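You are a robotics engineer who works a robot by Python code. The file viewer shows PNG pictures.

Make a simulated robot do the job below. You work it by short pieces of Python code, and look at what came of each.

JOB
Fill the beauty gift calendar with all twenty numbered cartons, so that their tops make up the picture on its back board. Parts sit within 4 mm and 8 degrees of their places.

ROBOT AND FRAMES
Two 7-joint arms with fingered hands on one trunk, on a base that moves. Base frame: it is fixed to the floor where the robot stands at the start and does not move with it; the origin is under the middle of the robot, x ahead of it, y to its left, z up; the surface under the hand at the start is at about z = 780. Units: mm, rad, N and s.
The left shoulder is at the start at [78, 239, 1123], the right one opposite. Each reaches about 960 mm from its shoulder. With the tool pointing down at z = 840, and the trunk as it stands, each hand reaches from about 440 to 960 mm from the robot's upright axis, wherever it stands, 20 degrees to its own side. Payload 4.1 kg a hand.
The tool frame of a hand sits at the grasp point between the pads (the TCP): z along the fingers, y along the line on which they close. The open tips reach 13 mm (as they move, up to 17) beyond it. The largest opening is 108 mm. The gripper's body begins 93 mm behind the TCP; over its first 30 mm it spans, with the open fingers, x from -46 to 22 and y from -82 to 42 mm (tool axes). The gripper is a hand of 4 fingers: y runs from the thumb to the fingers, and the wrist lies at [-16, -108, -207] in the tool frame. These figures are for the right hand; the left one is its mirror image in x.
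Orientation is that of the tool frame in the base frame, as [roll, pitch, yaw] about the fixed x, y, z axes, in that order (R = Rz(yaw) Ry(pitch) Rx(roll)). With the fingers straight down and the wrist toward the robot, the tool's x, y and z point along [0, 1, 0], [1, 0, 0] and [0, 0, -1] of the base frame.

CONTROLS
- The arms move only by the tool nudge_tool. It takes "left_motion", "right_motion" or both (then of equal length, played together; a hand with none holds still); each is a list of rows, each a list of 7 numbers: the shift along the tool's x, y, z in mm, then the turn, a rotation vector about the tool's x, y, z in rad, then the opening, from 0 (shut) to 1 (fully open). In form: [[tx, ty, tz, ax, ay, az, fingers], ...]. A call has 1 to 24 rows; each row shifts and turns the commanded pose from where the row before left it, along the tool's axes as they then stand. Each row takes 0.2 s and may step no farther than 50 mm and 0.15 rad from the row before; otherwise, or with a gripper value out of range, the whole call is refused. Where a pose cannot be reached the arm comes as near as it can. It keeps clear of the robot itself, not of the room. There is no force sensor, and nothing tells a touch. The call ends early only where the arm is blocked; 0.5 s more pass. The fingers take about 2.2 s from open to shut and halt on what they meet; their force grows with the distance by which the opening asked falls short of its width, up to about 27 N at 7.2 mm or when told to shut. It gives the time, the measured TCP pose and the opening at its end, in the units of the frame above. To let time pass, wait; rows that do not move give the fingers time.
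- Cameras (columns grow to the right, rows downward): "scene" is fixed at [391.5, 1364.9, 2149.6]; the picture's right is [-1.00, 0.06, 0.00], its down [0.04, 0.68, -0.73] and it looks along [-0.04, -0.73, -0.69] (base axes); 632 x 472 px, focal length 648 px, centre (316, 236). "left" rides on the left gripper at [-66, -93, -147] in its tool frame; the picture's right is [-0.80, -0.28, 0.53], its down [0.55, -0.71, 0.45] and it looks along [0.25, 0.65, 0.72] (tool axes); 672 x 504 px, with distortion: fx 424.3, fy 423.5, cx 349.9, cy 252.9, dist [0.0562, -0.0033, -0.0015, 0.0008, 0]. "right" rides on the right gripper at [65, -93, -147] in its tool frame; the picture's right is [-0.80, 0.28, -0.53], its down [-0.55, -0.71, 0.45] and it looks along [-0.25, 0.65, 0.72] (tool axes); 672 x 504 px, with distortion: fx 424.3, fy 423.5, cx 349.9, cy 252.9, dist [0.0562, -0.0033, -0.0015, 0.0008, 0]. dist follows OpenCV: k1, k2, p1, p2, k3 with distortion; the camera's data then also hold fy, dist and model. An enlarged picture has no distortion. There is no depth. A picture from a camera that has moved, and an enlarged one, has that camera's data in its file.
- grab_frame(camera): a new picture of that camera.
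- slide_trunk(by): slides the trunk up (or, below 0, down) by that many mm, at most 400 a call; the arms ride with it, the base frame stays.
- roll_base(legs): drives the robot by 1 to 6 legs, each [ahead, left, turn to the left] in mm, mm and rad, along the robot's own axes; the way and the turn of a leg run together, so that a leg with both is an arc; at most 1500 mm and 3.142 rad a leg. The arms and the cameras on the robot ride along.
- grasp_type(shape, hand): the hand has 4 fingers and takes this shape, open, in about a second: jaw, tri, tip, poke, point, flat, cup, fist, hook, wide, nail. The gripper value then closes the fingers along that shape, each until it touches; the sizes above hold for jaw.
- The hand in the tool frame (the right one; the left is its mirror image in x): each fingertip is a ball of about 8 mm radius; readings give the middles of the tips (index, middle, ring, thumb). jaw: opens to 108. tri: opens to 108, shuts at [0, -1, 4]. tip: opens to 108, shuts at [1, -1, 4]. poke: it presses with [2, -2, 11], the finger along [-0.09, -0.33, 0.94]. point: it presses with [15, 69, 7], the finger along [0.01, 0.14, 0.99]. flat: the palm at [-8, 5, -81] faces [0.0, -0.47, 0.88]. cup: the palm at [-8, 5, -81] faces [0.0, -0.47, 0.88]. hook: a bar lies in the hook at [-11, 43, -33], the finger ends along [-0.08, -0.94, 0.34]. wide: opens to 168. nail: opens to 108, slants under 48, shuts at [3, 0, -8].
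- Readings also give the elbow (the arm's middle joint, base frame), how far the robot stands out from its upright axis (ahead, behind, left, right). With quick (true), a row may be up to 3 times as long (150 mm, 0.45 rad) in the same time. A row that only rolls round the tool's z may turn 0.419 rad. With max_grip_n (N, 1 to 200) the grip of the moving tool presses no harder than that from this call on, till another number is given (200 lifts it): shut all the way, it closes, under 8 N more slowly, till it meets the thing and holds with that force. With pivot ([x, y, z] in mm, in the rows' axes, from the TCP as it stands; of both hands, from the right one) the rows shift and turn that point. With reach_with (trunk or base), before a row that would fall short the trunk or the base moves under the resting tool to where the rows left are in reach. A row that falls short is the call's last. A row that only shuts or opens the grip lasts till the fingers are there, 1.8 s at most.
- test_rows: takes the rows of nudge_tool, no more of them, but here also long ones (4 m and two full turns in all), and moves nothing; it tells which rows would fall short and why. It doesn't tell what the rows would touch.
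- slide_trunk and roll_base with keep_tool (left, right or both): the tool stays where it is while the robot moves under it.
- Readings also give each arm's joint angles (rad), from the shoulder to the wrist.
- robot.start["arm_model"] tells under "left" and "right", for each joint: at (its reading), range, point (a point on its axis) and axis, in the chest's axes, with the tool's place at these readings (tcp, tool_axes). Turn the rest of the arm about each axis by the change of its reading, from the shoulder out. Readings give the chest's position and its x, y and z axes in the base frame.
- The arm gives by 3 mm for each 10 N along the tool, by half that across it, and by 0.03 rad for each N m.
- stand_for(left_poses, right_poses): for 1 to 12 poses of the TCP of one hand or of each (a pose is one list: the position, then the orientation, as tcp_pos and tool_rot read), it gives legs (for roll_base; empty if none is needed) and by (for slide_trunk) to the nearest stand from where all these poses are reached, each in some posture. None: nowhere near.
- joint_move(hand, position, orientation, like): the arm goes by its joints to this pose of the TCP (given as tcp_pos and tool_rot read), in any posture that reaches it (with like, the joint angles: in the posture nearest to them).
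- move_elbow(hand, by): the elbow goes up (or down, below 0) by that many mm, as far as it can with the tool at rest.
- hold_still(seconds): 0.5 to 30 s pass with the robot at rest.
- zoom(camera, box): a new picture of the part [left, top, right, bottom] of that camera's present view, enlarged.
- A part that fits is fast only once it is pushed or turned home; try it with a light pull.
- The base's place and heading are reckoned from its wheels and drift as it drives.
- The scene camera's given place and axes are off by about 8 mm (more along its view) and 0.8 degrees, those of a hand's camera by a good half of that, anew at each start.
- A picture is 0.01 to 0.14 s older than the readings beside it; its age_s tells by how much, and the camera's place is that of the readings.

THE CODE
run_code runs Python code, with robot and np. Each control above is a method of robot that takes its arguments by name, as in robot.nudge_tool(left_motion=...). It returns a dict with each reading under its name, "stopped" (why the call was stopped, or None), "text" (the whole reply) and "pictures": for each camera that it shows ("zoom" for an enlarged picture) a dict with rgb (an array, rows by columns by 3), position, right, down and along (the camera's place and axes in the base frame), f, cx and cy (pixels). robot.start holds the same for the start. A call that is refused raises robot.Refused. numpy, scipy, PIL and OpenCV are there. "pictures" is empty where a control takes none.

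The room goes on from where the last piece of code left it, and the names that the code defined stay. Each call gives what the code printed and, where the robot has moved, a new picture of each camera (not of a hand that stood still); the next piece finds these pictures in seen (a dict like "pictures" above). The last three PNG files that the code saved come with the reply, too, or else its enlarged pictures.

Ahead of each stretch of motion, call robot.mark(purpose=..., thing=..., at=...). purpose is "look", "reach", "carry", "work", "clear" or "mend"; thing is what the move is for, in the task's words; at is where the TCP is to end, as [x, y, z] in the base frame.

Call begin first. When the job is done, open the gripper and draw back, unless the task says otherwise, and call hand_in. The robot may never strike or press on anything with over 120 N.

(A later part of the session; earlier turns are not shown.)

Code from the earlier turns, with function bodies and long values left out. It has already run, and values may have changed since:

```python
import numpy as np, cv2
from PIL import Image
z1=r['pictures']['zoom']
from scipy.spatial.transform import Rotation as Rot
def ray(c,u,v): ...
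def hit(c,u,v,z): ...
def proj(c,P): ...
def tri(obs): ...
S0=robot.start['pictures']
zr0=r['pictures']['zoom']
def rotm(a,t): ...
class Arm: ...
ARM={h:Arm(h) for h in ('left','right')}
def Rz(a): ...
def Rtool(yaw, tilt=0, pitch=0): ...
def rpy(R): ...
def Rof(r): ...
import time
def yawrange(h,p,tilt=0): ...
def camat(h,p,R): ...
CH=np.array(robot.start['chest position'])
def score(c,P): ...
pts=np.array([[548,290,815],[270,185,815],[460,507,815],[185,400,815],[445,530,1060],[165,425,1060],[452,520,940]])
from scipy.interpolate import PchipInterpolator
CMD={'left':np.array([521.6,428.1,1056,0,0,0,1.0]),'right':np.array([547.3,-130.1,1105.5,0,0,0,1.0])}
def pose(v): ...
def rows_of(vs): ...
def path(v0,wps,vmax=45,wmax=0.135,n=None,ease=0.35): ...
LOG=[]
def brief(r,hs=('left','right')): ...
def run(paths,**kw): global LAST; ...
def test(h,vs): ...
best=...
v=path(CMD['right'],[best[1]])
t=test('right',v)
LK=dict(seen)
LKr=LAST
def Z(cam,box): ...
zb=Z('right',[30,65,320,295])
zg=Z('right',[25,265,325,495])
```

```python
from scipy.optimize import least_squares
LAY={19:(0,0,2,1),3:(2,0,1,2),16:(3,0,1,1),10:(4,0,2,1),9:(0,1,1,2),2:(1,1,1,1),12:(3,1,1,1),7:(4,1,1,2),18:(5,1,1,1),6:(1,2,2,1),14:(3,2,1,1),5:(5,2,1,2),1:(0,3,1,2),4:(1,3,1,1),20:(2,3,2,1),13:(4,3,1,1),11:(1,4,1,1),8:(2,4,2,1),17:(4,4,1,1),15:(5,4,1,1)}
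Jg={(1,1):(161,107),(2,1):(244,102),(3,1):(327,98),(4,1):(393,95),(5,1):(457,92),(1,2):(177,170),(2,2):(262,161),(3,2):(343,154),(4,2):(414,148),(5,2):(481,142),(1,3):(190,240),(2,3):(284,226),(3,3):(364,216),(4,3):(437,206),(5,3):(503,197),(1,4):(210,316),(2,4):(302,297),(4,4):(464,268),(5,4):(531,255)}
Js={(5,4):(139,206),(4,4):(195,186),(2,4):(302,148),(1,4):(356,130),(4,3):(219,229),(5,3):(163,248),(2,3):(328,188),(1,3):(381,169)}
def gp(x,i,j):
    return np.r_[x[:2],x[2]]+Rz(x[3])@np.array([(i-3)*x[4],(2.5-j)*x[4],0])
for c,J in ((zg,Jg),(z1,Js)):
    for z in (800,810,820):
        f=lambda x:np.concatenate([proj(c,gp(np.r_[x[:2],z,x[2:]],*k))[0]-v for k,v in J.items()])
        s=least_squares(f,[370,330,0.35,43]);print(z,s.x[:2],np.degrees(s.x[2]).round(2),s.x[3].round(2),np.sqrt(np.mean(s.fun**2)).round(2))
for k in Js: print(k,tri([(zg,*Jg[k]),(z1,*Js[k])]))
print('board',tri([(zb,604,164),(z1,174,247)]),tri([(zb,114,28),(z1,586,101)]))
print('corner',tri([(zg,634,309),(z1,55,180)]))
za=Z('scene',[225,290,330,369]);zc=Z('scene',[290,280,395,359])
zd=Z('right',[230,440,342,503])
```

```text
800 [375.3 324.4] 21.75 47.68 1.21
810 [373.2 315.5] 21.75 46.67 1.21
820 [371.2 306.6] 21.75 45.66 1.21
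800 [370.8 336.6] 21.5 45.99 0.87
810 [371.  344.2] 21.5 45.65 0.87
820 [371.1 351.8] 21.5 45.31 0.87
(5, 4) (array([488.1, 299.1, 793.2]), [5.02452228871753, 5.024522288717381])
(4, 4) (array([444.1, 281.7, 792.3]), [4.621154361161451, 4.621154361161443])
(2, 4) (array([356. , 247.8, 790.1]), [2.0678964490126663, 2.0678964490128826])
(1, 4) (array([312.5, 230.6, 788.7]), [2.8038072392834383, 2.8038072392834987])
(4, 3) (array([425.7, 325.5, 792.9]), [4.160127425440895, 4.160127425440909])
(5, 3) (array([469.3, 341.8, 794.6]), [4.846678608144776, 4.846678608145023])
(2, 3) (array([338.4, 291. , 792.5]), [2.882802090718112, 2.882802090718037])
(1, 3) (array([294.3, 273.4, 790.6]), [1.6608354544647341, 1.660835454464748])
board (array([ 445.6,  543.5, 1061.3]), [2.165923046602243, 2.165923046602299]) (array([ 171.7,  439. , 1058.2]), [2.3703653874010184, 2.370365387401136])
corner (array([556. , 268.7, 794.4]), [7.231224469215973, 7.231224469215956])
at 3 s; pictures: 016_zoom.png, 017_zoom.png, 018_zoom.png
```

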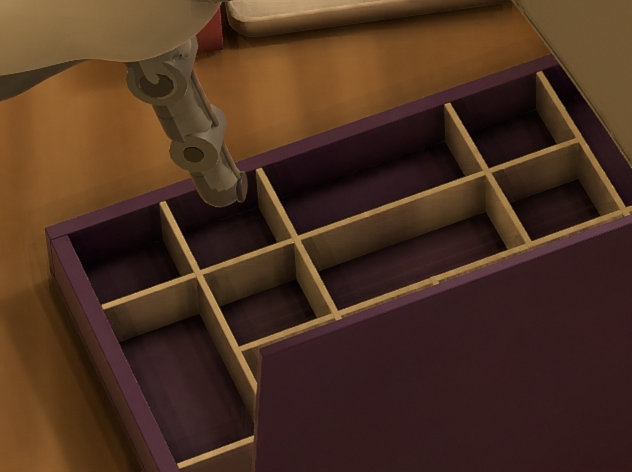

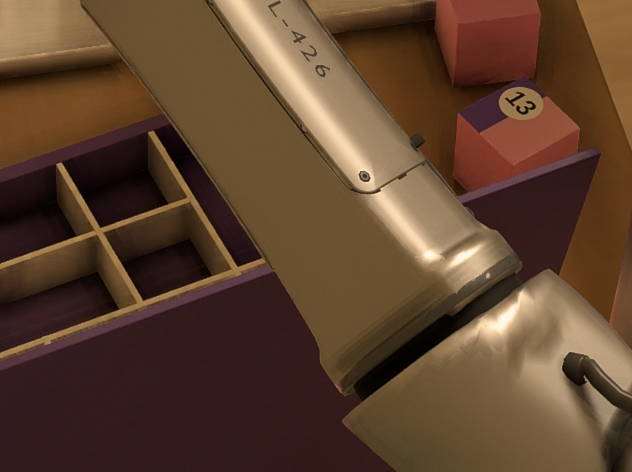

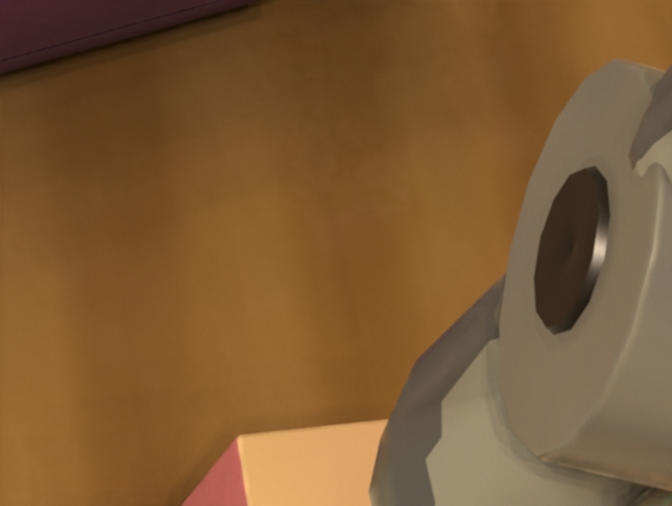

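```python
def tips(r,h):
    return np.array(r[h+'_tcp_pos'])+np.array(r[h+'_fingertips'])@Rof(r[h+'_tool_rot']).T
def show(c,P=None,name='a.png',segs=None,scale=1,pts2=None,crop=None):
    im=np.ascontiguousarray(c['rgb']).copy()
    if scale!=1: im=cv2.resize(im,None,fx=scale,fy=scale,interpolation=cv2.INTER_CUBIC)
    T=lambda u:tuple(int(round(((x+0.5)*scale-0.5)*16)) for x in u)
    if P is not None:
        for u in proj(c,P):cv2.circle(im,T(u),48,(0,255,0),1,cv2.LINE_AA,4)
    if segs is not None:
        for A,B in segs:
            uv=proj(c,np.linspace(A,B,5))
            if np.abs(uv).max()<1e4:
                for u0,u1 in zip(uv[:-1],uv[1:]):cv2.line(im,T(u0),T(u1),(0,255,255),1,cv2.LINE_AA,4)
    if pts2 is not None:
        for u in pts2:cv2.circle(im,T(u),20,(0,255,0),-1,cv2.LINE_AA,4)
    if crop is not None: im=im[int(crop[1]*scale):int(crop[3]*scale),int(crop[0]*scale):int(crop[2]*scale)]
    if name:Image.fromarray(im).save(name)
    return im
ztl=Z('scene',[180,275,285,354]);ztr=Z('scene',[240,115,345,194]);zth=Z('right',[340,180,460,290])
print(proj(ztl,tips(LKr,'left')),proj(ztr,tips(LKr,'right')),proj(zth,tips(LKr,'right')))
show(ztl,tips(LKr,'left'),'a.png',scale=1.5);show(ztr,tips(LKr,'right'),'b.png',scale=1.5);show(zth,tips(LKr,'right'),'c.png',scale=1.5)
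```

```text
[[149.9 197.5]
 [144.2 236.4]
 [138.9 267.3]
 [479.3 212.8]] [[309.1 303.5]
 [263.8 303. ]
 [222.  291.7]
 [357.2 229.9]] [[ 170.1  252.7]
 [ 301.7  340.9]
 [ 441.4  401.9]
 [ -69.3 1474.2]]
at 3 s; pictures: a.png, b.png, c.png
```

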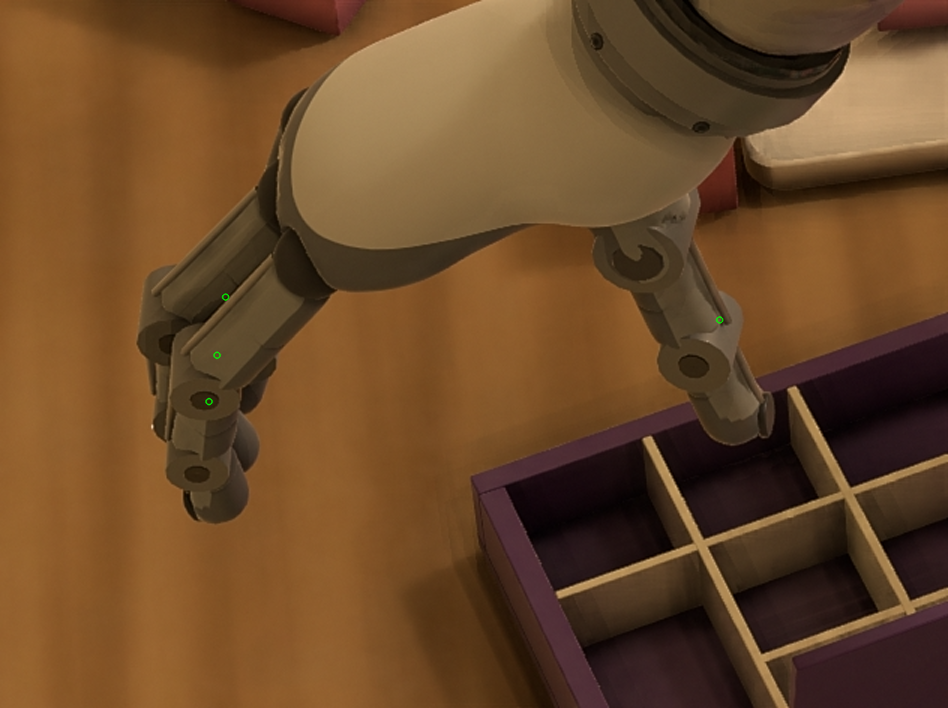

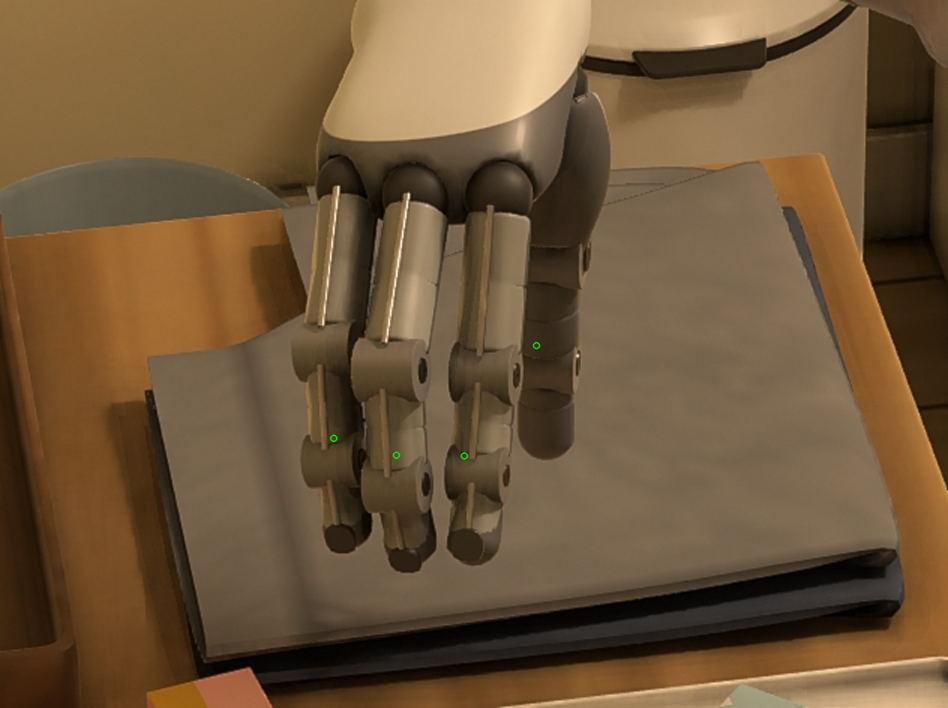

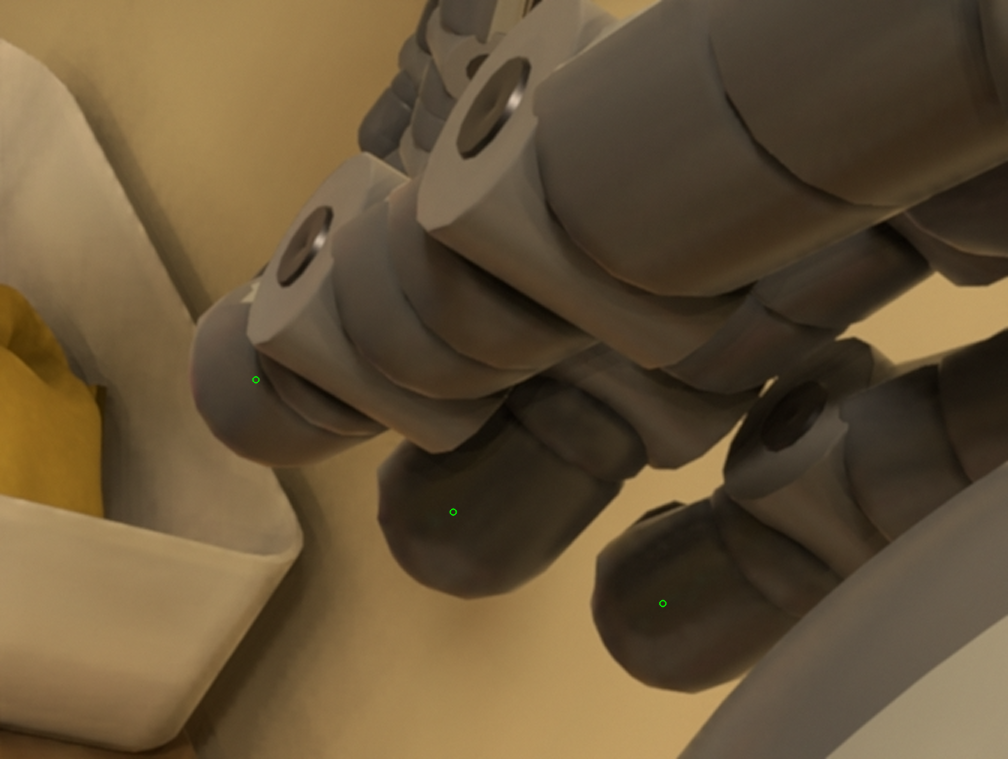

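```python
open('ba.py','w').write('''
import numpy as np, cv2
def rv(v): return cv2.Rodrigues(np.asarray(v,float))[0]
class BA:
    def __init__(s): s.P={};s.prior={};s.F={}
    def add(s,n,v,sig=None,mean=None):
        s.P[n]=np.array(v,float)
        s.prior[n]=(np.array(v if mean is None else mean,float),np.ones(len(v))*(1e3 if sig is None else np.array(sig,float)))
    def solve(s,free=None,it=6,keys=None,c=2.0,verbose=False):
        names=[n for n in s.P if free is None or n in free]
        idx={};k=0
        for n in names: idx[n]=slice(k,k+len(s.P[n]));k+=len(s.P[n])
        Fs=[(key,f,ns) for key,(f,ns) in s.F.items() if any(n in idx for n in ns) and (keys is None or key in keys)]
        for t in range(it):
            H=np.zeros((k,k));g=np.zeros(k)
            for n in names:
                m,sg=s.prior[n];ii=np.arange(k)[idx[n]];H[ii,ii]+=1/sg**2;g[ii]+=(s.P[n]-m)/sg**2
            for key,f,ns in Fs:
                r=f(s.P);J=[];ii=[]
                for n in dict.fromkeys(ns):
                    if n not in idx: continue
                    for j in range(len(s.P[n])):
                        o=s.P[n][j];s.P[n][j]=o+1e-3;J.append((f(s.P)-r)/1e-3);s.P[n][j]=o;ii.append(idx[n].start+j)
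                J=np.array(J).T;w=1/(1+(r/c)**2) if (t>0 or it<4) else 1/np.sqrt(1+(r/c/3)**2)
                H[np.ix_(ii,ii)]+=J.T@(J*w[:,None]);g[ii]+=J.T@(w*r)
            d=-np.linalg.solve(H,g)
            for n in names: s.P[n]+=d[idx[n]]
            if np.abs(d).max()<5e-3: break
        C=np.linalg.inv(H);s.sd={n:np.sqrt(np.diag(C)[idx[n]]) for n in names}
        return s
    def report(s,keys=None):
        for key,(f,ns) in s.F.items():
            if keys is None or key in keys:
                r=f(s.P);print(key,len(r),'rms %.2f max %.1f'%(np.sqrt(np.mean(r**2)),np.abs(r).max()))
''')
from ba import BA,rv
D2R=np.pi/180
B=BA()
B.add('scene',np.zeros(6),[8,8,14,.8,.8,.8])
for h in('left','right'):B.add(h,np.zeros(6),[3,3,4,.45,.45,.45])
B.add('cal',[372,325,21.6]);B.add('dims',[46.5,6,50],[3,3,8]);B.add('zt',[780,783],[10,10]);B.add('calz',[30,2.4,4],[10,1,2])
B.add('base0',[0,0,0],[1e-3,1e-3,1e-4])
class View:
    def __init__(s,c,cam,pose=None,r=None,base='base0'):
        s.c=c;s.cam=cam;s.pose=pose;s.base=base
        s.names=[cam]
        if cam!='scene':
            s.tcp=np.array(r[cam+'_tcp_pos']);s.Rt=Rof(r[cam+'_tool_rot']);s.bxy=np.r_[r['robot x, y, heading'][:2],0]
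            if pose not in B.P:B.add(pose,np.zeros(6),[1,1,1,.15,.15,.15])
            s.names+=[pose,base]
        M=np.stack([c['right'],c['down'],c['along']],1);U,_,Vt=np.linalg.svd(M);s.M=U@Vt
    def world(s,P):
        # rigid map: reported frame -> true frame, for this hand pose
        e=P[s.pose];b=P[s.base];Re=rv(e[3:]*D2R);Rb=rv([0,0,b[2]*D2R])
        R=Rb@Re;t=Rb@(s.tcp+e[:3]-Re@s.tcp-s.bxy)+s.bxy+np.r_[b[:2],0]
        return R,t
    def get(s,P=None):
        P=B.P if P is None else P
        m=P[s.cam];M=s.M@rv(m[3:]*D2R);p=s.c['position']+s.M@m[:3]
        if s.cam!='scene':
            R,t=s.world(P);M=R@M;p=R@p+t
        c=dict(s.c);c.update(position=p,right=M[:,0],down=M[:,1],along=M[:,2]);return c
    def tool(s,P=None):
        P=B.P if P is None else P
        R,t=s.world(P);return R@s.tcp+t,R@s.Rt
def calpt(P,L):
    # L: (i,j,du,dv,dz) grid coords + mm offsets from the divider top
    L=np.atleast_2d(np.array(L,float));p=P['dims'][0];c=P['cal']
    loc=np.stack([(L[:,0]-3)*p+L[:,2],(2.5-L[:,1])*p+L[:,3],L[:,4]],1)
    return loc@rv([0,0,c[2]*D2R]).T+np.r_[c[:2],P['zt'][0]+P['calz'][0]]
ONTRAY={9,5,14,15,4,18,12,20}
def size(P,n):
    p,g,h=P['dims'];return np.array([LAY[n][2]*p-g,LAY[n][3]*p-g,h])
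CORN=np.array([[-.5,.5,0],[.5,.5,0],[.5,-.5,0],[-.5,-.5,0],[-.5,.5,-1],[.5,.5,-1],[.5,-.5,-1],[-.5,-.5,-1]])
def cpt(P,n,L):
    c=P['c%d'%n];z=P['zt'][1 if n in ONTRAY else 0]+P['dims'][2]
    return (np.atleast_2d(L)*size(P,n))@rv([0,0,c[2]*D2R]).T+np.r_[c[:2],z]
def addpts(key,V,fn,names,uv,sig=1.5):
    uv=np.array(uv,float)
    B.F[key]=(lambda P:((proj(V.get(P),fn(P))-uv)/sig).ravel(),V.names+names)
Vz={k:View(globals()[k],'scene') for k in ('z1','z2','z3','z4','z5','za','zc','ztl','ztr')}
Vz['zr0']=View(zr0,'right','pR0',robot.start)
for k in ('zb','zg','zg2','zth','zd'):Vz[k]=View(globals()[k],'right','pR1',LKr)
CP={('z3',19):[(152,138),(260,122),(265,151),(158,170)],('z3',3):[(402,93),(423,117),(326,156),(305,132)],('z3',8):[(293,183),(405,177),(406,207),(294,215),None,None,(408,249),(296,257)],
('z3',1):[(93,219),(145,216),(153,284),(101,288)],('z3',7):[(239,334),(266,302),(364,332),(342,367),(242,374),None,(370,371),(346,406)],('z3',16):[(482,268),(454,297),(410,279),(441,250),None,(457,337)],
('z2',9):[(163,117),(116,130),(84,68),(131,58)],('z2',5):[(313,105),(316,133),(207,144),(204,115),None,None,(210,186)],('z2',14):[(321,88),(345,64),(386,79),(362,104)],('z2',15):[(428,156),(409,123),(453,109),(473,141)],
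('z2',4):[(313,205),(271,189),(297,161),(338,176)],('z2',18):[(443,201),(494,196),(504,227),(452,233)],('z2',12):[None,(114,198),(168,198)],('z2',20):[(438,256),(441,334),(388,335),(388,257)],
('z5',11):[(401,102),(419,162),(336,172),(319,112)],('z5',13):[(408,224),(459,272),(388,310),(337,259)],
('zr0',7):[(220,112),(253,163),(106,232),(67,175)],('zr0',16):[(114,449),(85,373),(171,332),(202,402)],('zr0',8):[(427,286),(374,414),(310,381),(376,257)],('zr0',19):[(555,194),(540,297),(490,281),(511,177)],('zr0',1):[(463,89),(453,133),(348,86),(364,44)],('zr0',3):[None,None,(451,342),(505,337)]}
B.P['scene'][3]=0.95
def addcarton(k,n,uv,sig=1.5):
    V=Vz[k];ii=[i for i,u in enumerate(uv) if u is not None]
    if 'c%d'%n not in B.P:
        W=np.array([hit(V.get(),*uv[i],830)[:2] for i in ii if i<4]);L=(CORN[[i for i in ii if i<4]]*size(B.P,n))[:,:2]
        w=(W-W.mean(0))@[1,1j];l=(L-L.mean(0))@[1,1j];a=np.angle((w*l.conj()).sum())
        B.add('c%d'%n,np.r_[W.mean(0)-Rz(a)[:2,:2]@L.mean(0),np.degrees(a)])
    addpts(('pt',k,n),V,lambda P:cpt(P,n,CORN[ii]),['c%d'%n,'dims','zt'],[uv[i] for i in ii],sig)
for (k,n),uv in CP.items():addcarton(k,n,uv)
CALN=['cal','dims','zt','calz']
for k,J in (('zg',Jg),('z1',Js)):
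    addpts(('pt',k,'cal'),Vz[k],lambda P,J=J:calpt(P,[[i,j,0,0,0] for i,j in J]),CALN,list(J.values()))
TL1=tips(LKr,'left');TR1=tips(LKr,'right')
B.add('pL0',np.zeros(6),[1,1,1,.15,.15,.15])
addpts('tipsL',Vz['ztl'],lambda P:TL1[1:]+P['pL0'][:3],['pL0'],np.array([(233,447),(222,497),(735,418)])/1.5,2.5)
def tipsR(P):
    R,t=Vz['zth'].world(P);return TR1@R.T+t
addpts('tipsR',Vz['ztr'],tipsR,['pR1'],np.array([(474,538),(410,543),(346,527),(547,432)])/1.5,2.5)
addpts('tipsRh',Vz['zth'],lambda P:tipsR(P)[:3],[],np.array([(281,377),(468,508),(683,601)])/1.5,6)
addpts('board1',Vz['zb'],lambda P:P['bd'].reshape(2,3),['bd'],[(604,164),(114,28)],2)
addpts('board2',Vz['z1'],lambda P:P['bd'].reshape(2,3),['bd'],[(174,247),(586,101)],2)
B.add('bd',[445,543,1070,171,439,1070])
B.solve(it=12);B.report()
for n in B.P:print(n,np.round(B.P[n],2).tolist(),np.round(B.sd[n],2).tolist())
```

```text
('pt', 'z3', 19) 8 rms 0.47 max 0.7
('pt', 'z3', 3) 8 rms 1.06 max 2.0
('pt', 'z3', 8) 12 rms 1.06 max 1.9
('pt', 'z3', 1) 8 rms 2.32 max 5.5
('pt', 'z3', 7) 14 rms 1.00 max 2.4
('pt', 'z3', 16) 10 rms 0.68 max 1.2
('pt', 'z2', 9) 8 rms 0.46 max 0.9
('pt', 'z2', 5) 10 rms 1.26 max 2.9
('pt', 'z2', 14) 8 rms 0.35 max 0.6
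('pt', 'z2', 15) 8 rms 1.01 max 2.2
('pt', 'z2', 4) 8 rms 0.50 max 0.7
('pt', 'z2', 18) 8 rms 0.61 max 1.0
('pt', 'z2', 12) 4 rms 0.80 max 1.1
('pt', 'z2', 20) 8 rms 0.50 max 0.8
('pt', 'z5', 11) 8 rms 0.49 max 0.7
('pt', 'z5', 13) 8 rms 1.25 max 2.7
('pt', 'zr0', 7) 8 rms 0.89 max 1.7
('pt', 'zr0', 16) 8 rms 0.87 max 1.4
('pt', 'zr0', 8) 8 rms 1.28 max 3.2
('pt', 'zr0', 19) 8 rms 0.51 max 0.8
('pt', 'zr0', 1) 8 rms 1.35 max 2.8
('pt', 'zr0', 3) 4 rms 0.39 max 0.6
('pt', 'zg', 'cal') 38 rms 0.81 max 2.2
('pt', 'z1', 'cal') 16 rms 0.50 max 0.8
tipsL 6 rms 0.67 max 1.2
tipsR 8 rms 0.55 max 1.2
tipsRh 6 rms 0.46 max 1.0
board1 4 rms 0.40 max 0.8
board2 4 rms 0.38 max 0.7
scene [-4.61, 3.53, 4.18, 1.01, 0.03, 0.1] [4.19, 4.09, 5.23, 0.14, 0.15, 0.15]
left [0.0, 0.0, 0.0, 0.0, 0.0, 0.0] [3.0, 3.0, 4.0, 0.45, 0.45, 0.45]
right [-2.01, -1.01, 3.36, -0.27, 0.22, 0.21] [1.07, 1.0, 1.7, 0.24, 0.22, 0.17]
cal [373.54, 312.24, 21.37] [1.22, 1.68, 0.26]
dims [46.06, 6.54, 41.95] [0.2, 0.28, 0.75]
zt [784.25, 785.87] [1.93, 7.48]
calz [29.51, 2.4, 4.0] [2.31, 1.0, 2.0]
base0 [0.0, -0.0, -0.0] [0.0, 0.0, 0.0]
pR0 [0.46, 0.03, -0.12, -0.01, -0.01, -0.05] [0.93, 0.97, 0.95, 0.14, 0.14, 0.13]
pR1 [-0.03, -0.34, 0.46, -0.01, -0.0, -0.01] [0.85, 0.94, 0.9, 0.14, 0.13, 0.13]
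c19 [723.0, -220.66, -168.86] [1.83, 2.12, 0.64]
c3 [599.58, -238.66, 120.82] [1.68, 2.03, 0.9]
c8 [608.14, -151.39, -178.4] [1.52, 1.77, 0.55]
c1 [777.16, -93.95, -169.37] [1.81, 1.96, 0.61]
c7 [634.44, 0.61, -116.59] [1.41, 1.62, 0.47]
c16 [529.31, -58.83, 55.18] [1.34, 1.55, 0.67]
c9 [461.09, -268.82, 17.76] [1.74, 9.28, 0.83]
c5 [351.59, -221.25, 94.32] [1.66, 8.95, 1.12]
c14 [272.1, -269.37, -124.72] [1.91, 9.31, 1.53]
c15 [206.35, -203.28, -71.43] [2.05, 8.97, 1.5]
c4 [318.95, -147.96, -33.9] [1.61, 8.6, 1.48]
c18 [190.58, -102.84, -175.01] [2.01, 8.39, 1.47]
c12 [448.73, -117.67, -93.16] [2.1, 8.54, 3.64]
c20 [244.55, -15.12, 86.02] [1.7, 7.86, 0.75]
c11 [165.47, 103.64, 95.3] [1.54, 1.89, 0.88]
c13 [162.19, 187.01, 119.29] [1.55, 1.88, 0.95]
pL0 [-0.5, 0.3, -0.36, 0.0, 0.0, 0.0] [0.9, 0.96, 0.96, 0.15, 0.15, 0.15]
bd [445.87, 521.81, 1067.15, 176.89, 417.93, 1066.76] [1.57, 2.34, 2.24, 1.67, 2.19, 1.86]
at 3 s; pictures: none, as the robot has not moved
```

```python
import os; print(os.cpu_count())
a=ARM['right'];qB=np.array(robot.start['left_joint angles'])
p,R,P,A=a.fk(qB);print(p+CH,R.round(2).tolist(),P+CH)
# does the arm follow least joint motion?
q=np.array(robot.start['right_joint angles'])
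for vv in v:
    p,R=pose(vv);q,ok=a.ik(p-CH,R,q)
print(q.round(2).tolist(),np.round(LKr['right_joint angles'],2).tolist())
sc=Vz['z1'].get();s0=View(S0['scene'],'scene').get()
print('wall',hit(Vz['z3'].get(),90,100,784),hit(Vz['z3'].get(),89,460,784),hit(Vz['zr0'].get(),240,0,784),hit(Vz['zr0'].get(),610,193,784))
print('edge',hit(s0,333,135,784),hit(Vz['z5'].get(),398,0,784),hit(Vz['z5'].get(),515,310,784))
print('tray',[hit(Vz['z2'].get(),u,w,797) for u,w in ((50,97),(440,52),(565,405),(112,462))])
print('wood tray',[hit(Vz['z3'].get(),u,w,820) for u,w in ((97,92),(463,47))])
print('basket',[hit(s0,u,w,z) for u,w in ((152,433),(438,391)) for z in (900,950)])
print(tri([(s0,438,391),(View(LK['right'],'right','pR1',LKr).get(),14,83)]))
```

```text
2
[ 517.9 -427.8 1059.5] [[0.0, 1.0, 0.01], [1.0, -0.0, 0.0], [0.0, 0.01, -1.0]] [[  69.7 -166.2 1120.6]
 [  77.7 -239.4 1122. ]
 [  97.5 -351.2 1104.8]
 [ 171.1 -609.6 1079.8]
 [ 250.5 -556.4 1134.7]
 [ 408.3 -444.3 1265.7]
 [ 441.7 -444.2 1222.1]]
[1.32, 0.86, -0.51, 2.2, -1.48, 1.14, -2.67] [1.32, 0.87, -0.5, 2.21, -1.48, 1.14, -2.66]
wall [ 839.2 -336.4  784. ] [787.7  79.7 784. ] [793.3  44.3 784. ] [ 835.5 -300.1  784. ]
edge [ 210.8 -688.1  784. ] [131.2 -32.4 784. ] [103.2 180.  784. ]
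tray [array([ 523.9, -305.2,  797. ]), array([ 192.5, -346.1,  797. ]), array([140.5,  76.1, 797. ]), array([471.8, 112.8, 797. ])]
wood tray [array([ 823. , -301.6,  820. ]), array([ 522.9, -343.6,  820. ])]
basket [array([703. , 602.4, 900. ]), array([690.7, 633. , 950. ]), array([ 71.8, 534.5, 900. ]), array([ 84.8, 567.9, 950. ])]
(array([ 88.5, 575.7, 961.4]), [0.7047817852699737, 0.7047817852700614])
at 3 s; pictures: none, as the robot has not moved
```

```python
def bfk(a,Q):
    N=len(Q);R=np.tile(np.eye(3),(N,1,1));t=np.zeros((N,3));P=np.zeros((N,7,3));A=np.zeros((N,7,3))
    for i in range(7):
        P[:,i]=R@a.pt[i]+t;A[:,i]=R@a.ax[i];d=Q[:,i]-a.q0[i]
        Ri=np.eye(3)+np.sin(d)[:,None,None]*a.K[i]+(1-np.cos(d))[:,None,None]*a.K2[i]
        t=t+np.einsum('nij,nj->ni',R,a.pt[i]-Ri@a.pt[i]);R=R@Ri
    return R@a.tcp+t,R@a.R0,P,A
def bik(a,p,Rt,Q,it=25,center=0.15,margin=0.02):
    Q=Q.copy();lo=a.rng[:,0]+margin;hi=a.rng[:,1]-margin
    for k in range(it):
        pp,RR,P,A=bfk(a,Q)
        e=np.c_[(p-pp)/300,Rot.from_matrix(Rt@RR.transpose(0,2,1)).as_rotvec()]
        J=np.concatenate([np.cross(A,pp[:,None]-P)/300,A],2).transpose(0,2,1)
        w=np.ones_like(Q)
        g=center*(np.exp(-(Q-lo)/0.25)-np.exp(-(hi-Q)/0.25)) if k<it-4 else 0*Q
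        for _ in range(2):
            Jw=J*w[:,None,:];gw=g*w
            dq=gw+np.einsum('nji,nj->ni',Jw,np.linalg.solve(Jw@Jw.transpose(0,2,1)+1e-3*np.eye(6),(e-np.einsum('nij,nj->ni',Jw,gw))[...,None])[...,0])
            w[((Q<=lo+1e-6)&(dq<0))|((Q>=hi-1e-6)&(dq>0))]=0
        dq*=np.minimum(1,0.3/(np.abs(dq).max(1)+1e-9))[:,None]
        Q=np.clip(Q+dq,lo,hi)
    pp,RR,P,A=bfk(a,Q)
    err=np.linalg.norm(np.c_[(p-pp)/300,Rot.from_matrix(Rt@RR.transpose(0,2,1)).as_rotvec()],axis=1)
    mg=np.minimum(Q-a.rng[:,0],a.rng[:,1]-Q).min(1)
    return Q,np.where(err<3e-3,mg,-1),P
XS=np.arange(300,951,50);YS=np.arange(-700,351,50);YAWS=np.arange(-120,301,10)
MAP={}
t=time.time()
for zc in (-430,-280,-150):
    G=np.array([[x,y,zc] for x in XS for y in YS],float);N=len(G)
    q90,_=a.ik(np.array([600,-200,zc]),Rtool(0),qB,200)
    for yy in range(0,91,10):q90,_=a.ik(np.array([600,-200,zc]),Rtool(yy),q90,200)
    Q=np.tile(q90,(N,1))
    for s in np.linspace(0.2,1,5):Q,m,P=bik(a,G*s+(1-s)*np.array([600,-200,zc]),np.tile(Rtool(90),(N,1,1)),Q,12,0.4)
    M=np.zeros((N,len(YAWS)));E=np.zeros((N,len(YAWS),3))
    for rng_ in (range(21,len(YAWS)),range(21,-1,-1)):
        QQ=Q.copy()
        for k in rng_:
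            QQ,m,P=bik(a,G,np.tile(Rtool(YAWS[k]),(N,1,1)),QQ,14,0.4);M[:,k]=np.where(QQ[:,5]<0,m,-1);E[:,k]=P[:,3]
    MAP[zc]=(M.reshape(len(XS),len(YS),-1),E.reshape(len(XS),len(YS),-1,3))
    print(zc,time.time()-t)
    for i,x in enumerate(XS):
        if x%100!=50:continue
        o=[]
        for j,y in enumerate(YS):
            if y%150:continue
            g=YAWS[MAP[zc][0][i,j]>0.15]
            o.append('%4d..%4d%s'%(g.min(),g.max(),'*' if len(g)<(g.max()-g.min())/10+1 else ' ') if len(g) else ' '*11)
        print(x,' | '.join(o))
print([y for y in YS if y%150==0])
```

```text
-430 2.9546515941619873
350   20.. 180  |  -70.. 240* |  -80.. 230* |  -60.. 270* |  -30.. 300  |    0.. 290  |   20.. 160 
450 -120.. 170  |  -90.. 220  |  -80.. 260* |  -60.. 280  |  -30.. 280  |  -40.. 260  |   10.. 140 
550 -120.. 100  | -100.. 190  |  -80.. 220* |  -60.. 240* |  -50.. 240  |  -60.. 160  |   10.. 110 
650 -120..  50  | -120.. 110  | -100.. 190  |  -80.. 200  |  -80.. 140  |  -50.. 110  |   30..  60 
750  -80..  10  |             | -110..-110  |  -90..  90  |  -60..  80  |  -10..  60  |            
850             |  -40.. -10  |  -40.. -10  |  -40..  30  |             |             |            
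950             |             |             |             |             |             |            
-280 5.720016241073608
350   10.. 180* |   50.. 200  |  140.. 170  |  170.. 210  |  140.. 290  |  -10.. 290* |    0.. 180 
450 -120.. 170  |    0.. 210  |   70.. 250  |  100.. 270  |   80.. 270  |  -30.. 260  |  -20.. 160 
550 -120.. 130  | -100.. 190  |  -70.. 220  |  -60.. 240  |  -50.. 240  |  -70.. 190  |  -20.. 130 
650             | -120.. 130  |  -90.. 200  |  -80.. 210  |  -90.. 170  |  -70.. 130  |    0..  90 
750 -100..  30  |             | -120.. 100  | -110.. 110  |  -80.. 100  |  -40..  80  |            
850             |  -70..  20  |  -70..  50  |  -60..  60  |  -30..  50  |             |            
950             |             |             |             |             |             |            
-150 8.43706750869751
350 -120.. 130* |   60.. 170  |  130.. 170  |  170.. 210  |  140.. 290  |  -20.. 280* |  -40.. 200 
450 -100.. 110  | -100.. 210* |   70.. 230  |  100.. 260  |  -70.. 260* |  -70.. 260  |  -40.. 170 
550 -120.. 100  | -110.. 170  |  -80.. 220* |  -70.. 230* |  -90.. 240  |  -90.. 180  |  -30.. 130 
650             | -120.. 110  | -110.. 150  | -110.. 160  | -110.. 160  |  -80.. 130  |  -10..  90 
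750  -90..   0  |             | -120.. 100  | -110.. 110  |  -80.. 110  |  -40..  80  |            
850             |  -70..  20  |  -70..  50  |  -60..  60  |  -30..  50  |             |            
950             |             |             |             |             |             |            
[np.int64(-600), np.int64(-450), np.int64(-300), np.int64(-150), np.int64(0), np.int64(150), np.int64(300)]
at 3 s; pictures: none, as the robot has not moved
```

```python
vL=path(CMD['left'],[[515,470,1140,4,0,0,1],[250,700,1160,40,0,0,1]])
q=np.array(robot.start['left_joint angles']);al=ARM['left']
for vv in vL:
    p,R=pose(vv);q,ok=al.ik(p-CH,R,q);print(ok,p,al.fk(q)[2][3]+CH,q.round(2).tolist())
t=test('left',vL);print(t)
if 'every row' in t:
    robot.mark(purpose='clear',thing='back board of the calendar',at=[250,700,1160])
    r=run({'left':vL})
```

```text
True [ 521.6  428.1 1056. ] [ 173.   607.9 1079.6] [0.39, 1.38, 0.12, 2.28, 1.3, -1.6, 0.78]
True [ 521.2  436.  1077.9] [ 174.7  608.9 1093.7] [0.42, 1.41, 0.14, 2.25, 1.34, -1.62, 0.77]
True [ 518.9  451.5 1117.3] [ 175.9  609.9 1119.4] [0.49, 1.47, 0.16, 2.19, 1.42, -1.66, 0.75]
True [ 511.6  481.3 1142.7] [ 165.7  612.3 1133.6] [0.47, 1.51, 0.22, 2.12, 1.45, -1.7, 0.73]
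True [ 490.   517.  1149.4] [ 144.3  616.5 1128.3] [0.33, 1.51, 0.39, 2.1, 1.44, -1.74, 0.71]
True [ 461.2  547.8 1153.4] [ 128.7  618.8 1112.3] [0.22, 1.48, 0.57, 2.1, 1.41, -1.83, 0.71]
True [ 429.4  575.7 1156. ] [ 116.4  619.4 1094.3] [0.14, 1.43, 0.72, 2.1, 1.38, -1.93, 0.69]
True [ 395.9  601.7 1157.7] [  94.   620.5 1085.9] [0.02, 1.41, 0.87, 2.11, 1.37, -1.98, 0.68]
True [ 361.5  626.4 1158.8] [  58.4  621.2 1087.1] [-0.16, 1.41, 1.05, 2.1, 1.38, -1.97, 0.68]
True [ 326.5  650.4 1159.5] [  26.6  619.1 1086.2] [-0.32, 1.39, 1.21, 2.1, 1.37, -1.98, 0.66]
True [ 291.1  673.7 1159.9] [  -5.9  614.7 1086.9] [-0.47, 1.36, 1.35, 2.08, 1.37, -1.97, 0.64]
True [ 262.5  692.  1160. ] [ -26.2  610.4 1084.7] [-0.55, 1.33, 1.44, 2.07, 1.35, -1.98, 0.62]
True [ 250.  700. 1160.] [ -35.7  608.1 1084.2] [-0.58, 1.32, 1.47, 2.06, 1.35, -1.98, 0.61]
every row is in reach
left fingertips at the last pose, as now bent (base frame): [[301.0, 732.0, 1157.0], [290.0, 747.0, 1157.0], [278.0, 761.0, 1161.0], [197.0, 666.0, 1159.0]]
left tcp [247.4, 698.5, 1163.5] err [-2.6 -1.5  3.5] rot err deg [0.2 0.2 0. ] gap 107.5 q [-0.81, 1.31, 1.58, 2.08, 1.42, -1.85, 0.64] elbow [-71.3, 598.7, 1115.7]
stopped None clock 6.9 base [-3.1, -2.7, 0.001] chest [1.7, 2.0, 1123.3]
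at 7 s; pictures: scene, left
```

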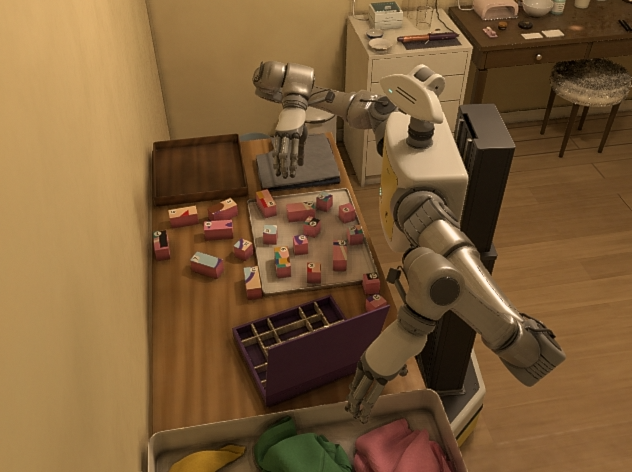

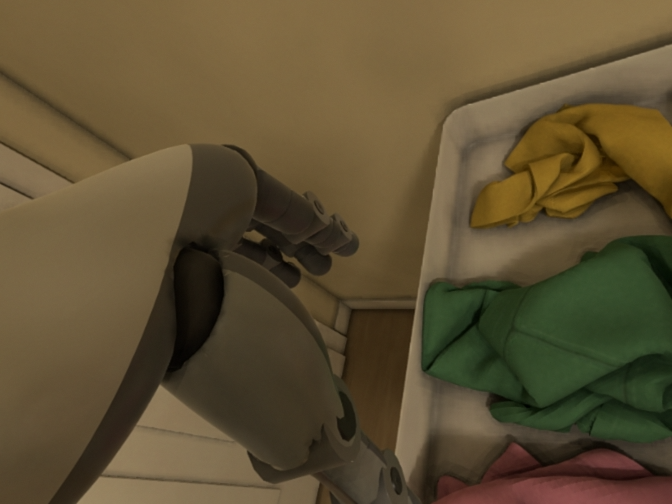

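```python
LP=dict(seen);LPr=LAST
SZ={}
for k,b in dict(s1=[145,190,250,269],s2=[245,180,350,259],s3=[290,185,395,264],s6=[225,295,330,374],s7=[290,255,395,334],s4=[185,230,290,309],s5=[235,222,340,301]).items():
    SZ[k]=Z('scene',b);Vz[k]=View(SZ[k],'scene')
Image.fromarray(cv2.resize(SZ['s5']['rgb'],None,fx=2,fy=2,interpolation=cv2.INTER_CUBIC)).save('a.png')
Image.fromarray(SZ['s7']['rgb']).save('b.png')
cl=View(LP['left'],'left','pL1',LPr).get()
print('room corner',hit(cl,350,310,0),hit(cl,412,310,0),hit(cl,328,410,0))
```

```text
room corner [ 580.3 1603.5    0. ] [ 613.2 1334.4    0. ] [ 204.  1563.8    0. ]
at 7 s; pictures: a.png, b.png
```

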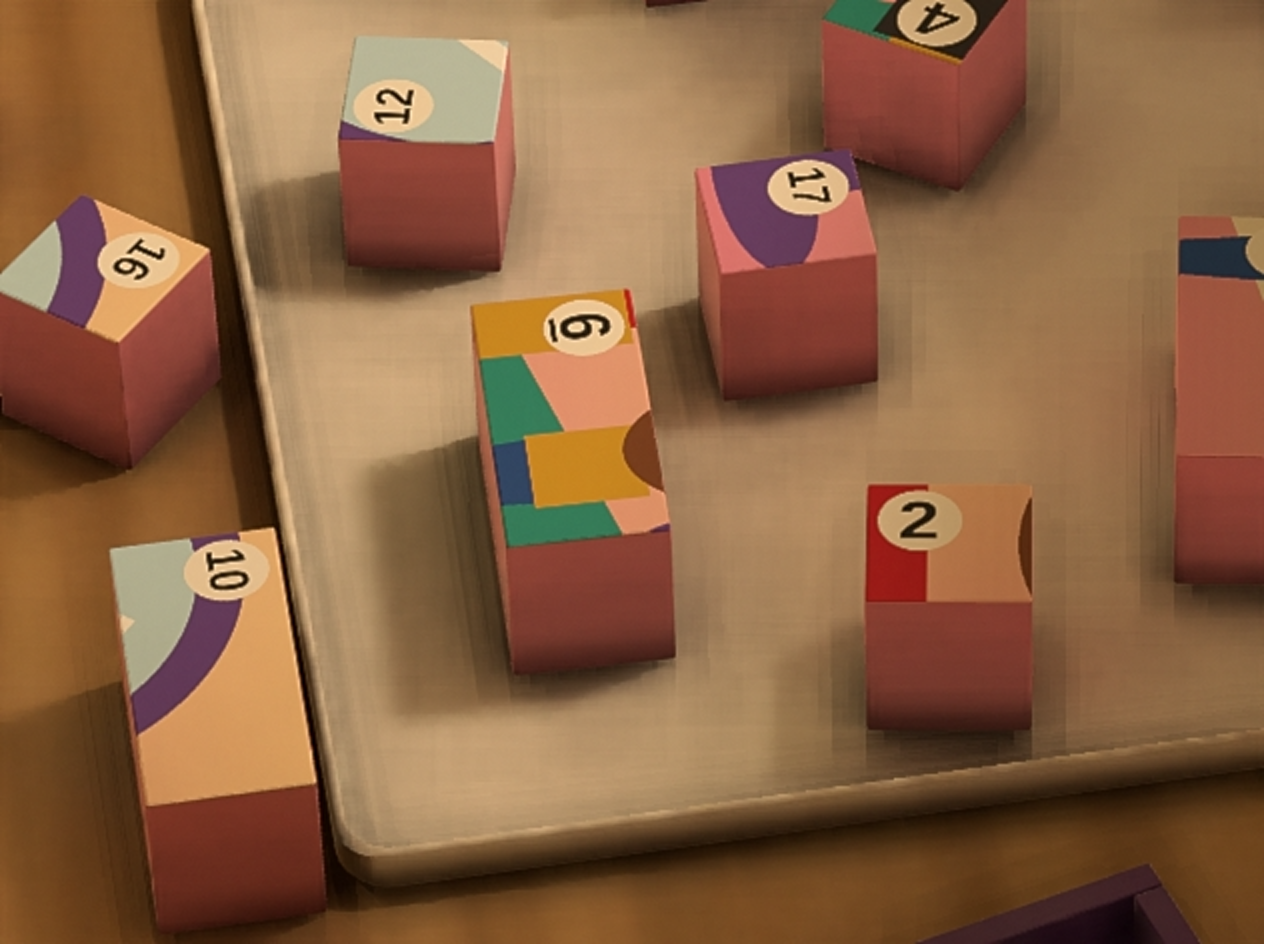

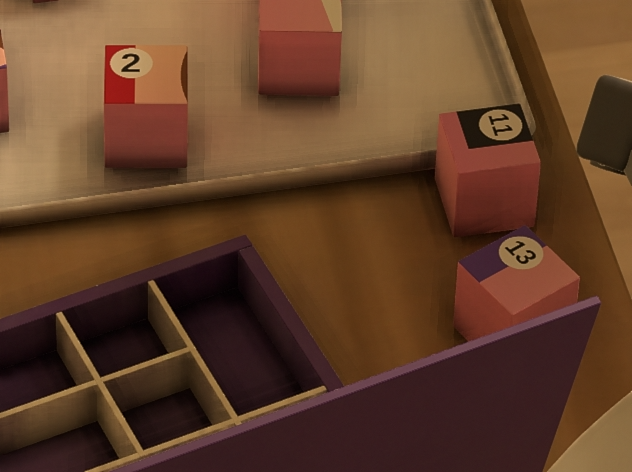

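```python
from scipy.ndimage import map_coordinates,gaussian_filter,gaussian_filter1d
ONTRAY|={6,17,2}
for n,uv in {6:[(630,289),(671,530),(507,547),(471,306)],10:[(275,528),(317,783),(147,806),(110,548)],17:[(853,150),(876,254),(722,271),(696,169)],2:[(868,486),(1032,485),(1032,602),(866,602)]}.items():
    addcarton('s5',n,[tuple(np.array(u)/2) for u in uv])
B.solve(it=4)
EDG=[(0,1,'t',0),(1,2,'t',1),(2,3,'t',2),(3,0,'t',3),(4,5,'b',0),(5,6,'b',1),(6,7,'b',2),(7,4,'b',3),(0,4,'v',0),(1,5,'v',1),(2,6,'v',2),(3,7,'v',3)]
def vis_edges(C,cam,kinds='tbv'):
    cen=C.mean(0);fv=[]
    for k in range(4):
        m=(C[k]+C[(k+1)%4]+C[k+4]+C[(k+1)%4+4])/4;nn=(m-cen)/np.linalg.norm(m-cen);d=cam-m
        fv.append(nn@d/np.linalg.norm(d))
    out=[]
    for i,j,t,k in EDG:
        if t not in kinds:continue
        if t=='t' and not(0<fv[k]<0.07):out.append((i,j))
        if t=='b' and fv[k]>0.1:out.append((i,j))
        if t=='v' and max(fv[k],fv[k-1])>0.1:out.append((i,j))
    return out
def occluded(Pw,cam,boxes):
    occ=np.zeros(len(Pw),bool)
    for C in boxes:
        o=C[7];M=np.linalg.inv(np.stack([C[6]-o,C[4]-o,C[3]-o],1))
        A=(Pw-o)@M.T;D=(cam-Pw)@M.T
        with np.errstate(divide='ignore',invalid='ignore'):
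            t0=(-0.04-A)/D;t1=(1.04-A)/D
        lo=np.minimum(t0,t1).max(1);hi=np.maximum(t0,t1).min(1)
        occ|=(hi>lo)&(hi>0.004)&(lo<1)
    return occ
def img(V):
    if not hasattr(V,'f'):V.f=gaussian_filter(V.c['rgb'].astype(np.float32),(0.8,0.8,0))
    return V.f
def find_edge(V,c,A,Bp,win,ok=None,step=7,thr=2.5,sign=0,pred=None):
    a,b=proj(c,[A,Bp]);L=np.linalg.norm(b-a)
    if L<12 or L>3000 or min((A-c['position'])@c['along'],(Bp-c['position'])@c['along'])<20:return np.zeros((0,2))
    ts=np.linspace(0.1,0.9,int(np.clip(L/step,3,24)));Pw=A+(Bp-A)*ts[:,None];uv=proj(c,Pw)
    d=(b-a)/L;nn=np.array([-d[1],d[0]]);I=img(V);H,W=I.shape[:2]
    good=(uv[:,0]>win+4)&(uv[:,0]<W-win-4)&(uv[:,1]>win+4)&(uv[:,1]<H-win-4)
    if ok is not None:good&=ok(Pw)
    uv=uv[good]
    if len(uv)<2:return np.zeros((0,2))
    ss=np.arange(-win-3,win+3.01,0.5)
    X=uv[:,None,None,:]+ss[None,:,None,None]*nn+np.array([-2,-1,0,1,2])[None,None,:,None]*d-0.5
    pr=np.stack([map_coordinates(I[...,k],[X[...,1],X[...,0]],order=1,mode='nearest') for k in range(3)],-1).mean(2)
    gr=(pr[:,2:]-pr[:,:-2]);g=np.linalg.norm(gr,axis=2);s2=ss[1:-1]
    if sign:
        sg=sign(nn) if callable(sign) else sign
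        g=g*(gr.sum(2)*sg>0)
    out=[]
    for i in range(len(uv)):
        gi=g[i];pk=np.where((gi[1:-1]>=gi[:-2])&(gi[1:-1]>gi[2:])&(np.abs(s2[1:-1])<=win)&(gi[1:-1]>thr))[0]+1
        if not len(pk):continue
        k=pk[np.argmax(gi[pk]*np.exp(-0.5*(s2[pk]/win)**2))]
        if pred is not None and not pred(pr[i,max(0,k-6)],pr[i,min(len(ss)-1,k+8)]):continue
        s=s2[k]+0.5*0.5*(gi[k-1]-gi[k+1])/(gi[k-1]-2*gi[k]+gi[k+1]-1e-9)
        out.append(uv[i]+s*nn)
    return np.array(out).reshape(-1,2)
def addlines(key,V,fn,names,obs,sig=1.0):
    # obs: list of (i,j,uv); fn(P) gives the points i,j refer to
    obs=[o for o in obs if len(o[2])>=2]
    if not obs:
        B.F.pop(key,None);return
    I=np.concatenate([[o[0]]*len(o[2]) for o in obs]);J=np.concatenate([[o[1]]*len(o[2]) for o in obs]);U=np.vstack([o[2] for o in obs])
    def f(P):
        uv=proj(V.get(P),fn(P));d=uv[J]-uv[I];e=U-uv[I]
        return (d[:,0]*e[:,1]-d[:,1]*e[:,0])/np.linalg.norm(d,axis=1)/sig
    B.F[key]=(f,V.names+names);OBS[key]=U
OBS={}
FREE=set(LAY)
def meas_carton(k,n,win,kinds='tbv',extra=None):
    V=Vz[k];c=V.get();C=cpt(B.P,n,CORN);boxes=[cpt(B.P,m,CORN) for m in FREE if m!=n]
    def ok(Pw):
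        o=~occluded(Pw,c['position'],boxes)
        return o if extra is None else o&extra(Pw)
    obs=[(i,j,find_edge(V,c,C[i],C[j],win,ok)) for i,j in vis_edges(C,c['position'],kinds)]
    addlines(('e',k,n),V,lambda P:cpt(P,n,CORN),['c%d'%n,'dims','zt'],obs)
# dividers: (i0,j0,i1,j1)
own={}
for n,(c0,r0,w,h) in LAY.items():
    for i in range(w):
        for j in range(h):own[c0+i,r0+j]=n
DIV=[(i,j,i,j+1) for i in range(1,6) for j in range(5) if own[i-1,j]!=own[i,j]]+[(i,j,i+1,j) for j in range(1,5) for i in range(6) if own[i,j-1]!=own[i,j]]
def divpts(P):
    t=P['calz'][1]/2;L=[]
    for i0,j0,i1,j1 in DIV:
        for s in(-1,1):
            du,dv=(s*t,0) if i0==i1 else (0,s*t)
            L+=[[i0,j0,du,dv,0],[i1,j1,du,dv,0]]
    return calpt(P,L)
def boardbox(P=None):
    P=B.P if P is None else P
    lo=calpt(P,[[0,0,-8,12,0],[6,0,8,12,0],[6,0,8,5,0],[0,0,-8,5,0]]);up=calpt(P,[[0,0,-8,55,255],[6,0,8,55,255],[6,0,8,48,255],[0,0,-8,48,255]])
    return np.vstack([up,lo])
PLACED={}
def meas_grid(k,win,extra=None,boxes=None,sig=1.0):
    V=Vz[k];c=V.get();D=divpts(B.P);obs=[];bx=[boardbox()]+list(PLACED.values())+(boxes or [])
    def ok(Pw):
        o=~occluded(Pw,c['position'],bx)
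        return o if extra is None else o&extra(Pw)
    for m in range(0,len(D),2):
        o=m+2 if m%4==0 else m-2
        toward=proj(c,D[o])[0]-proj(c,D[m])[0]
        obs.append((m,m+1,find_edge(V,c,D[m],D[m+1],win,ok,step=12,sign=lambda nn:np.sign(nn@toward),thr=3)))
    addlines(('g',k),V,divpts,CALN,obs,sig)
for win in (4,2.5):
    for k in ('s1','s2','s3','s4','s5','s7','zr0'):
        for n in LAY:meas_carton(k,n,win)
    for k in ('s6','s7','zg','zg2'):meas_grid(k,win)
    for key in [k for k in B.F if k[0]=='pt']:del B.F[key]
    B.solve(it=3)
B.report([k for k in B.F if k[0]!='e' or k[1]=='zr0'])
for n in B.P:print(n,np.round(B.P[n],2).tolist(),np.round(B.sd[n],2).tolist())
def ov(k,name,scale=1.5,crop=None):
    U=[u for key,u in OBS.items() if key[1]==k and key in B.F]
    return show(Vz[k].get(),None,name,scale=scale,pts2=np.vstack(U)-0.5 if U else None,crop=crop)
ov('s5','a.png');ov('zg2','b.png')
```

```text
tipsL 6 rms 0.65 max 1.1
tipsR 8 rms 0.69 max 1.3
tipsRh 6 rms 0.51 max 0.8
board1 4 rms 0.44 max 0.9
board2 4 rms 0.38 max 0.7
('e', 'zr0', 19) 73 rms 0.45 max 2.2
('e', 'zr0', 3) 74 rms 0.61 max 1.8
('e', 'zr0', 16) 34 rms 0.24 max 0.5
('e', 'zr0', 7) 105 rms 0.53 max 2.1
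('e', 'zr0', 1) 68 rms 0.72 max 2.7
('e', 'zr0', 8) 95 rms 0.34 max 1.3
('g', 's6') 175 rms 0.16 max 0.4
('g', 's7') 76 rms 0.17 max 0.4
('g', 'zg') 426 rms 0.19 max 0.8
('g', 'zg2') 503 rms 0.16 max 0.5
scene [-6.22, 5.75, 6.61, 1.11, 0.07, 0.01] [2.83, 1.34, 4.31, 0.04, 0.09, 0.09]
left [0.0, 0.0, 0.0, 0.0, 0.0, 0.0] [3.0, 3.0, 4.0, 0.45, 0.45, 0.45]
right [-2.09, -0.61, 4.16, -0.16, 0.2, 0.15] [0.63, 0.6, 0.86, 0.12, 0.13, 0.12]
cal [373.52, 312.43, 21.46] [0.87, 0.98, 0.13]
dims [45.92, 6.23, 43.75] [0.12, 0.06, 0.12]
zt [781.96, 782.79] [1.12, 1.54]
calz [34.14, 3.06, 4.0] [1.16, 0.03, 2.0]
base0 [-0.0, 0.0, 0.0] [0.0, 0.0, 0.0]
pR0 [0.43, -0.34, -0.3, -0.03, 0.09, 0.02] [0.84, 0.9, 0.82, 0.11, 0.11, 0.11]
pR1 [0.06, 0.1, 0.69, 0.08, 0.01, -0.05] [0.73, 0.86, 0.81, 0.11, 0.11, 0.11]
c19 [723.09, -221.25, -168.03] [1.19, 1.25, 0.22]
c3 [600.64, -241.17, 123.1] [1.11, 1.19, 0.22]
c8 [608.71, -152.63, -176.98] [0.98, 1.06, 0.19]
c1 [777.37, -93.36, -169.88] [1.12, 1.16, 0.2]
c7 [634.57, 0.01, -116.37] [0.84, 0.95, 0.17]
c16 [530.26, -59.57, 55.85] [0.83, 0.94, 0.2]
c9 [461.45, -272.0, 18.47] [1.13, 1.73, 0.19]
c5 [351.24, -225.06, 97.4] [1.11, 1.68, 0.24]
c14 [272.15, -271.99, -123.55] [1.26, 1.79, 0.27]
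c15 [204.72, -209.53, -69.84] [1.26, 1.74, 0.28]
c4 [319.51, -150.28, -30.2] [1.03, 1.58, 0.24]
c18 [189.56, -104.5, -173.0] [1.16, 1.63, 0.28]
c12 [449.01, -120.98, -96.6] [0.91, 1.51, 0.21]
c20 [244.4, -17.84, 85.29] [1.0, 1.49, 0.19]
c11 [165.2, 101.3, 96.71] [1.08, 1.21, 0.29]
c13 [161.95, 184.8, 121.69] [1.1, 1.25, 0.39]
pL0 [-0.58, 0.21, -0.31, 0.0, 0.0, 0.0] [0.88, 0.95, 0.95, 0.15, 0.15, 0.15]
bd [445.78, 522.58, 1068.61, 177.3, 417.97, 1067.92] [1.48, 1.96, 1.51, 1.43, 1.88, 1.28]
pL1 [0.0, 0.0, 0.0, 0.0, 0.0, 0.0] [1.0, 1.0, 1.0, 0.15, 0.15, 0.15]
c6 [414.55, 1.06, 94.8] [0.79, 1.39, 0.17]
c10 [500.56, 79.63, 96.77] [0.72, 0.9, 0.18]
c17 [358.69, -69.78, 96.32] [0.9, 1.47, 0.26]
c2 [324.56, 50.18, 176.43] [0.84, 1.4, 0.27]
at 7 s; pictures: a.png, b.png
```

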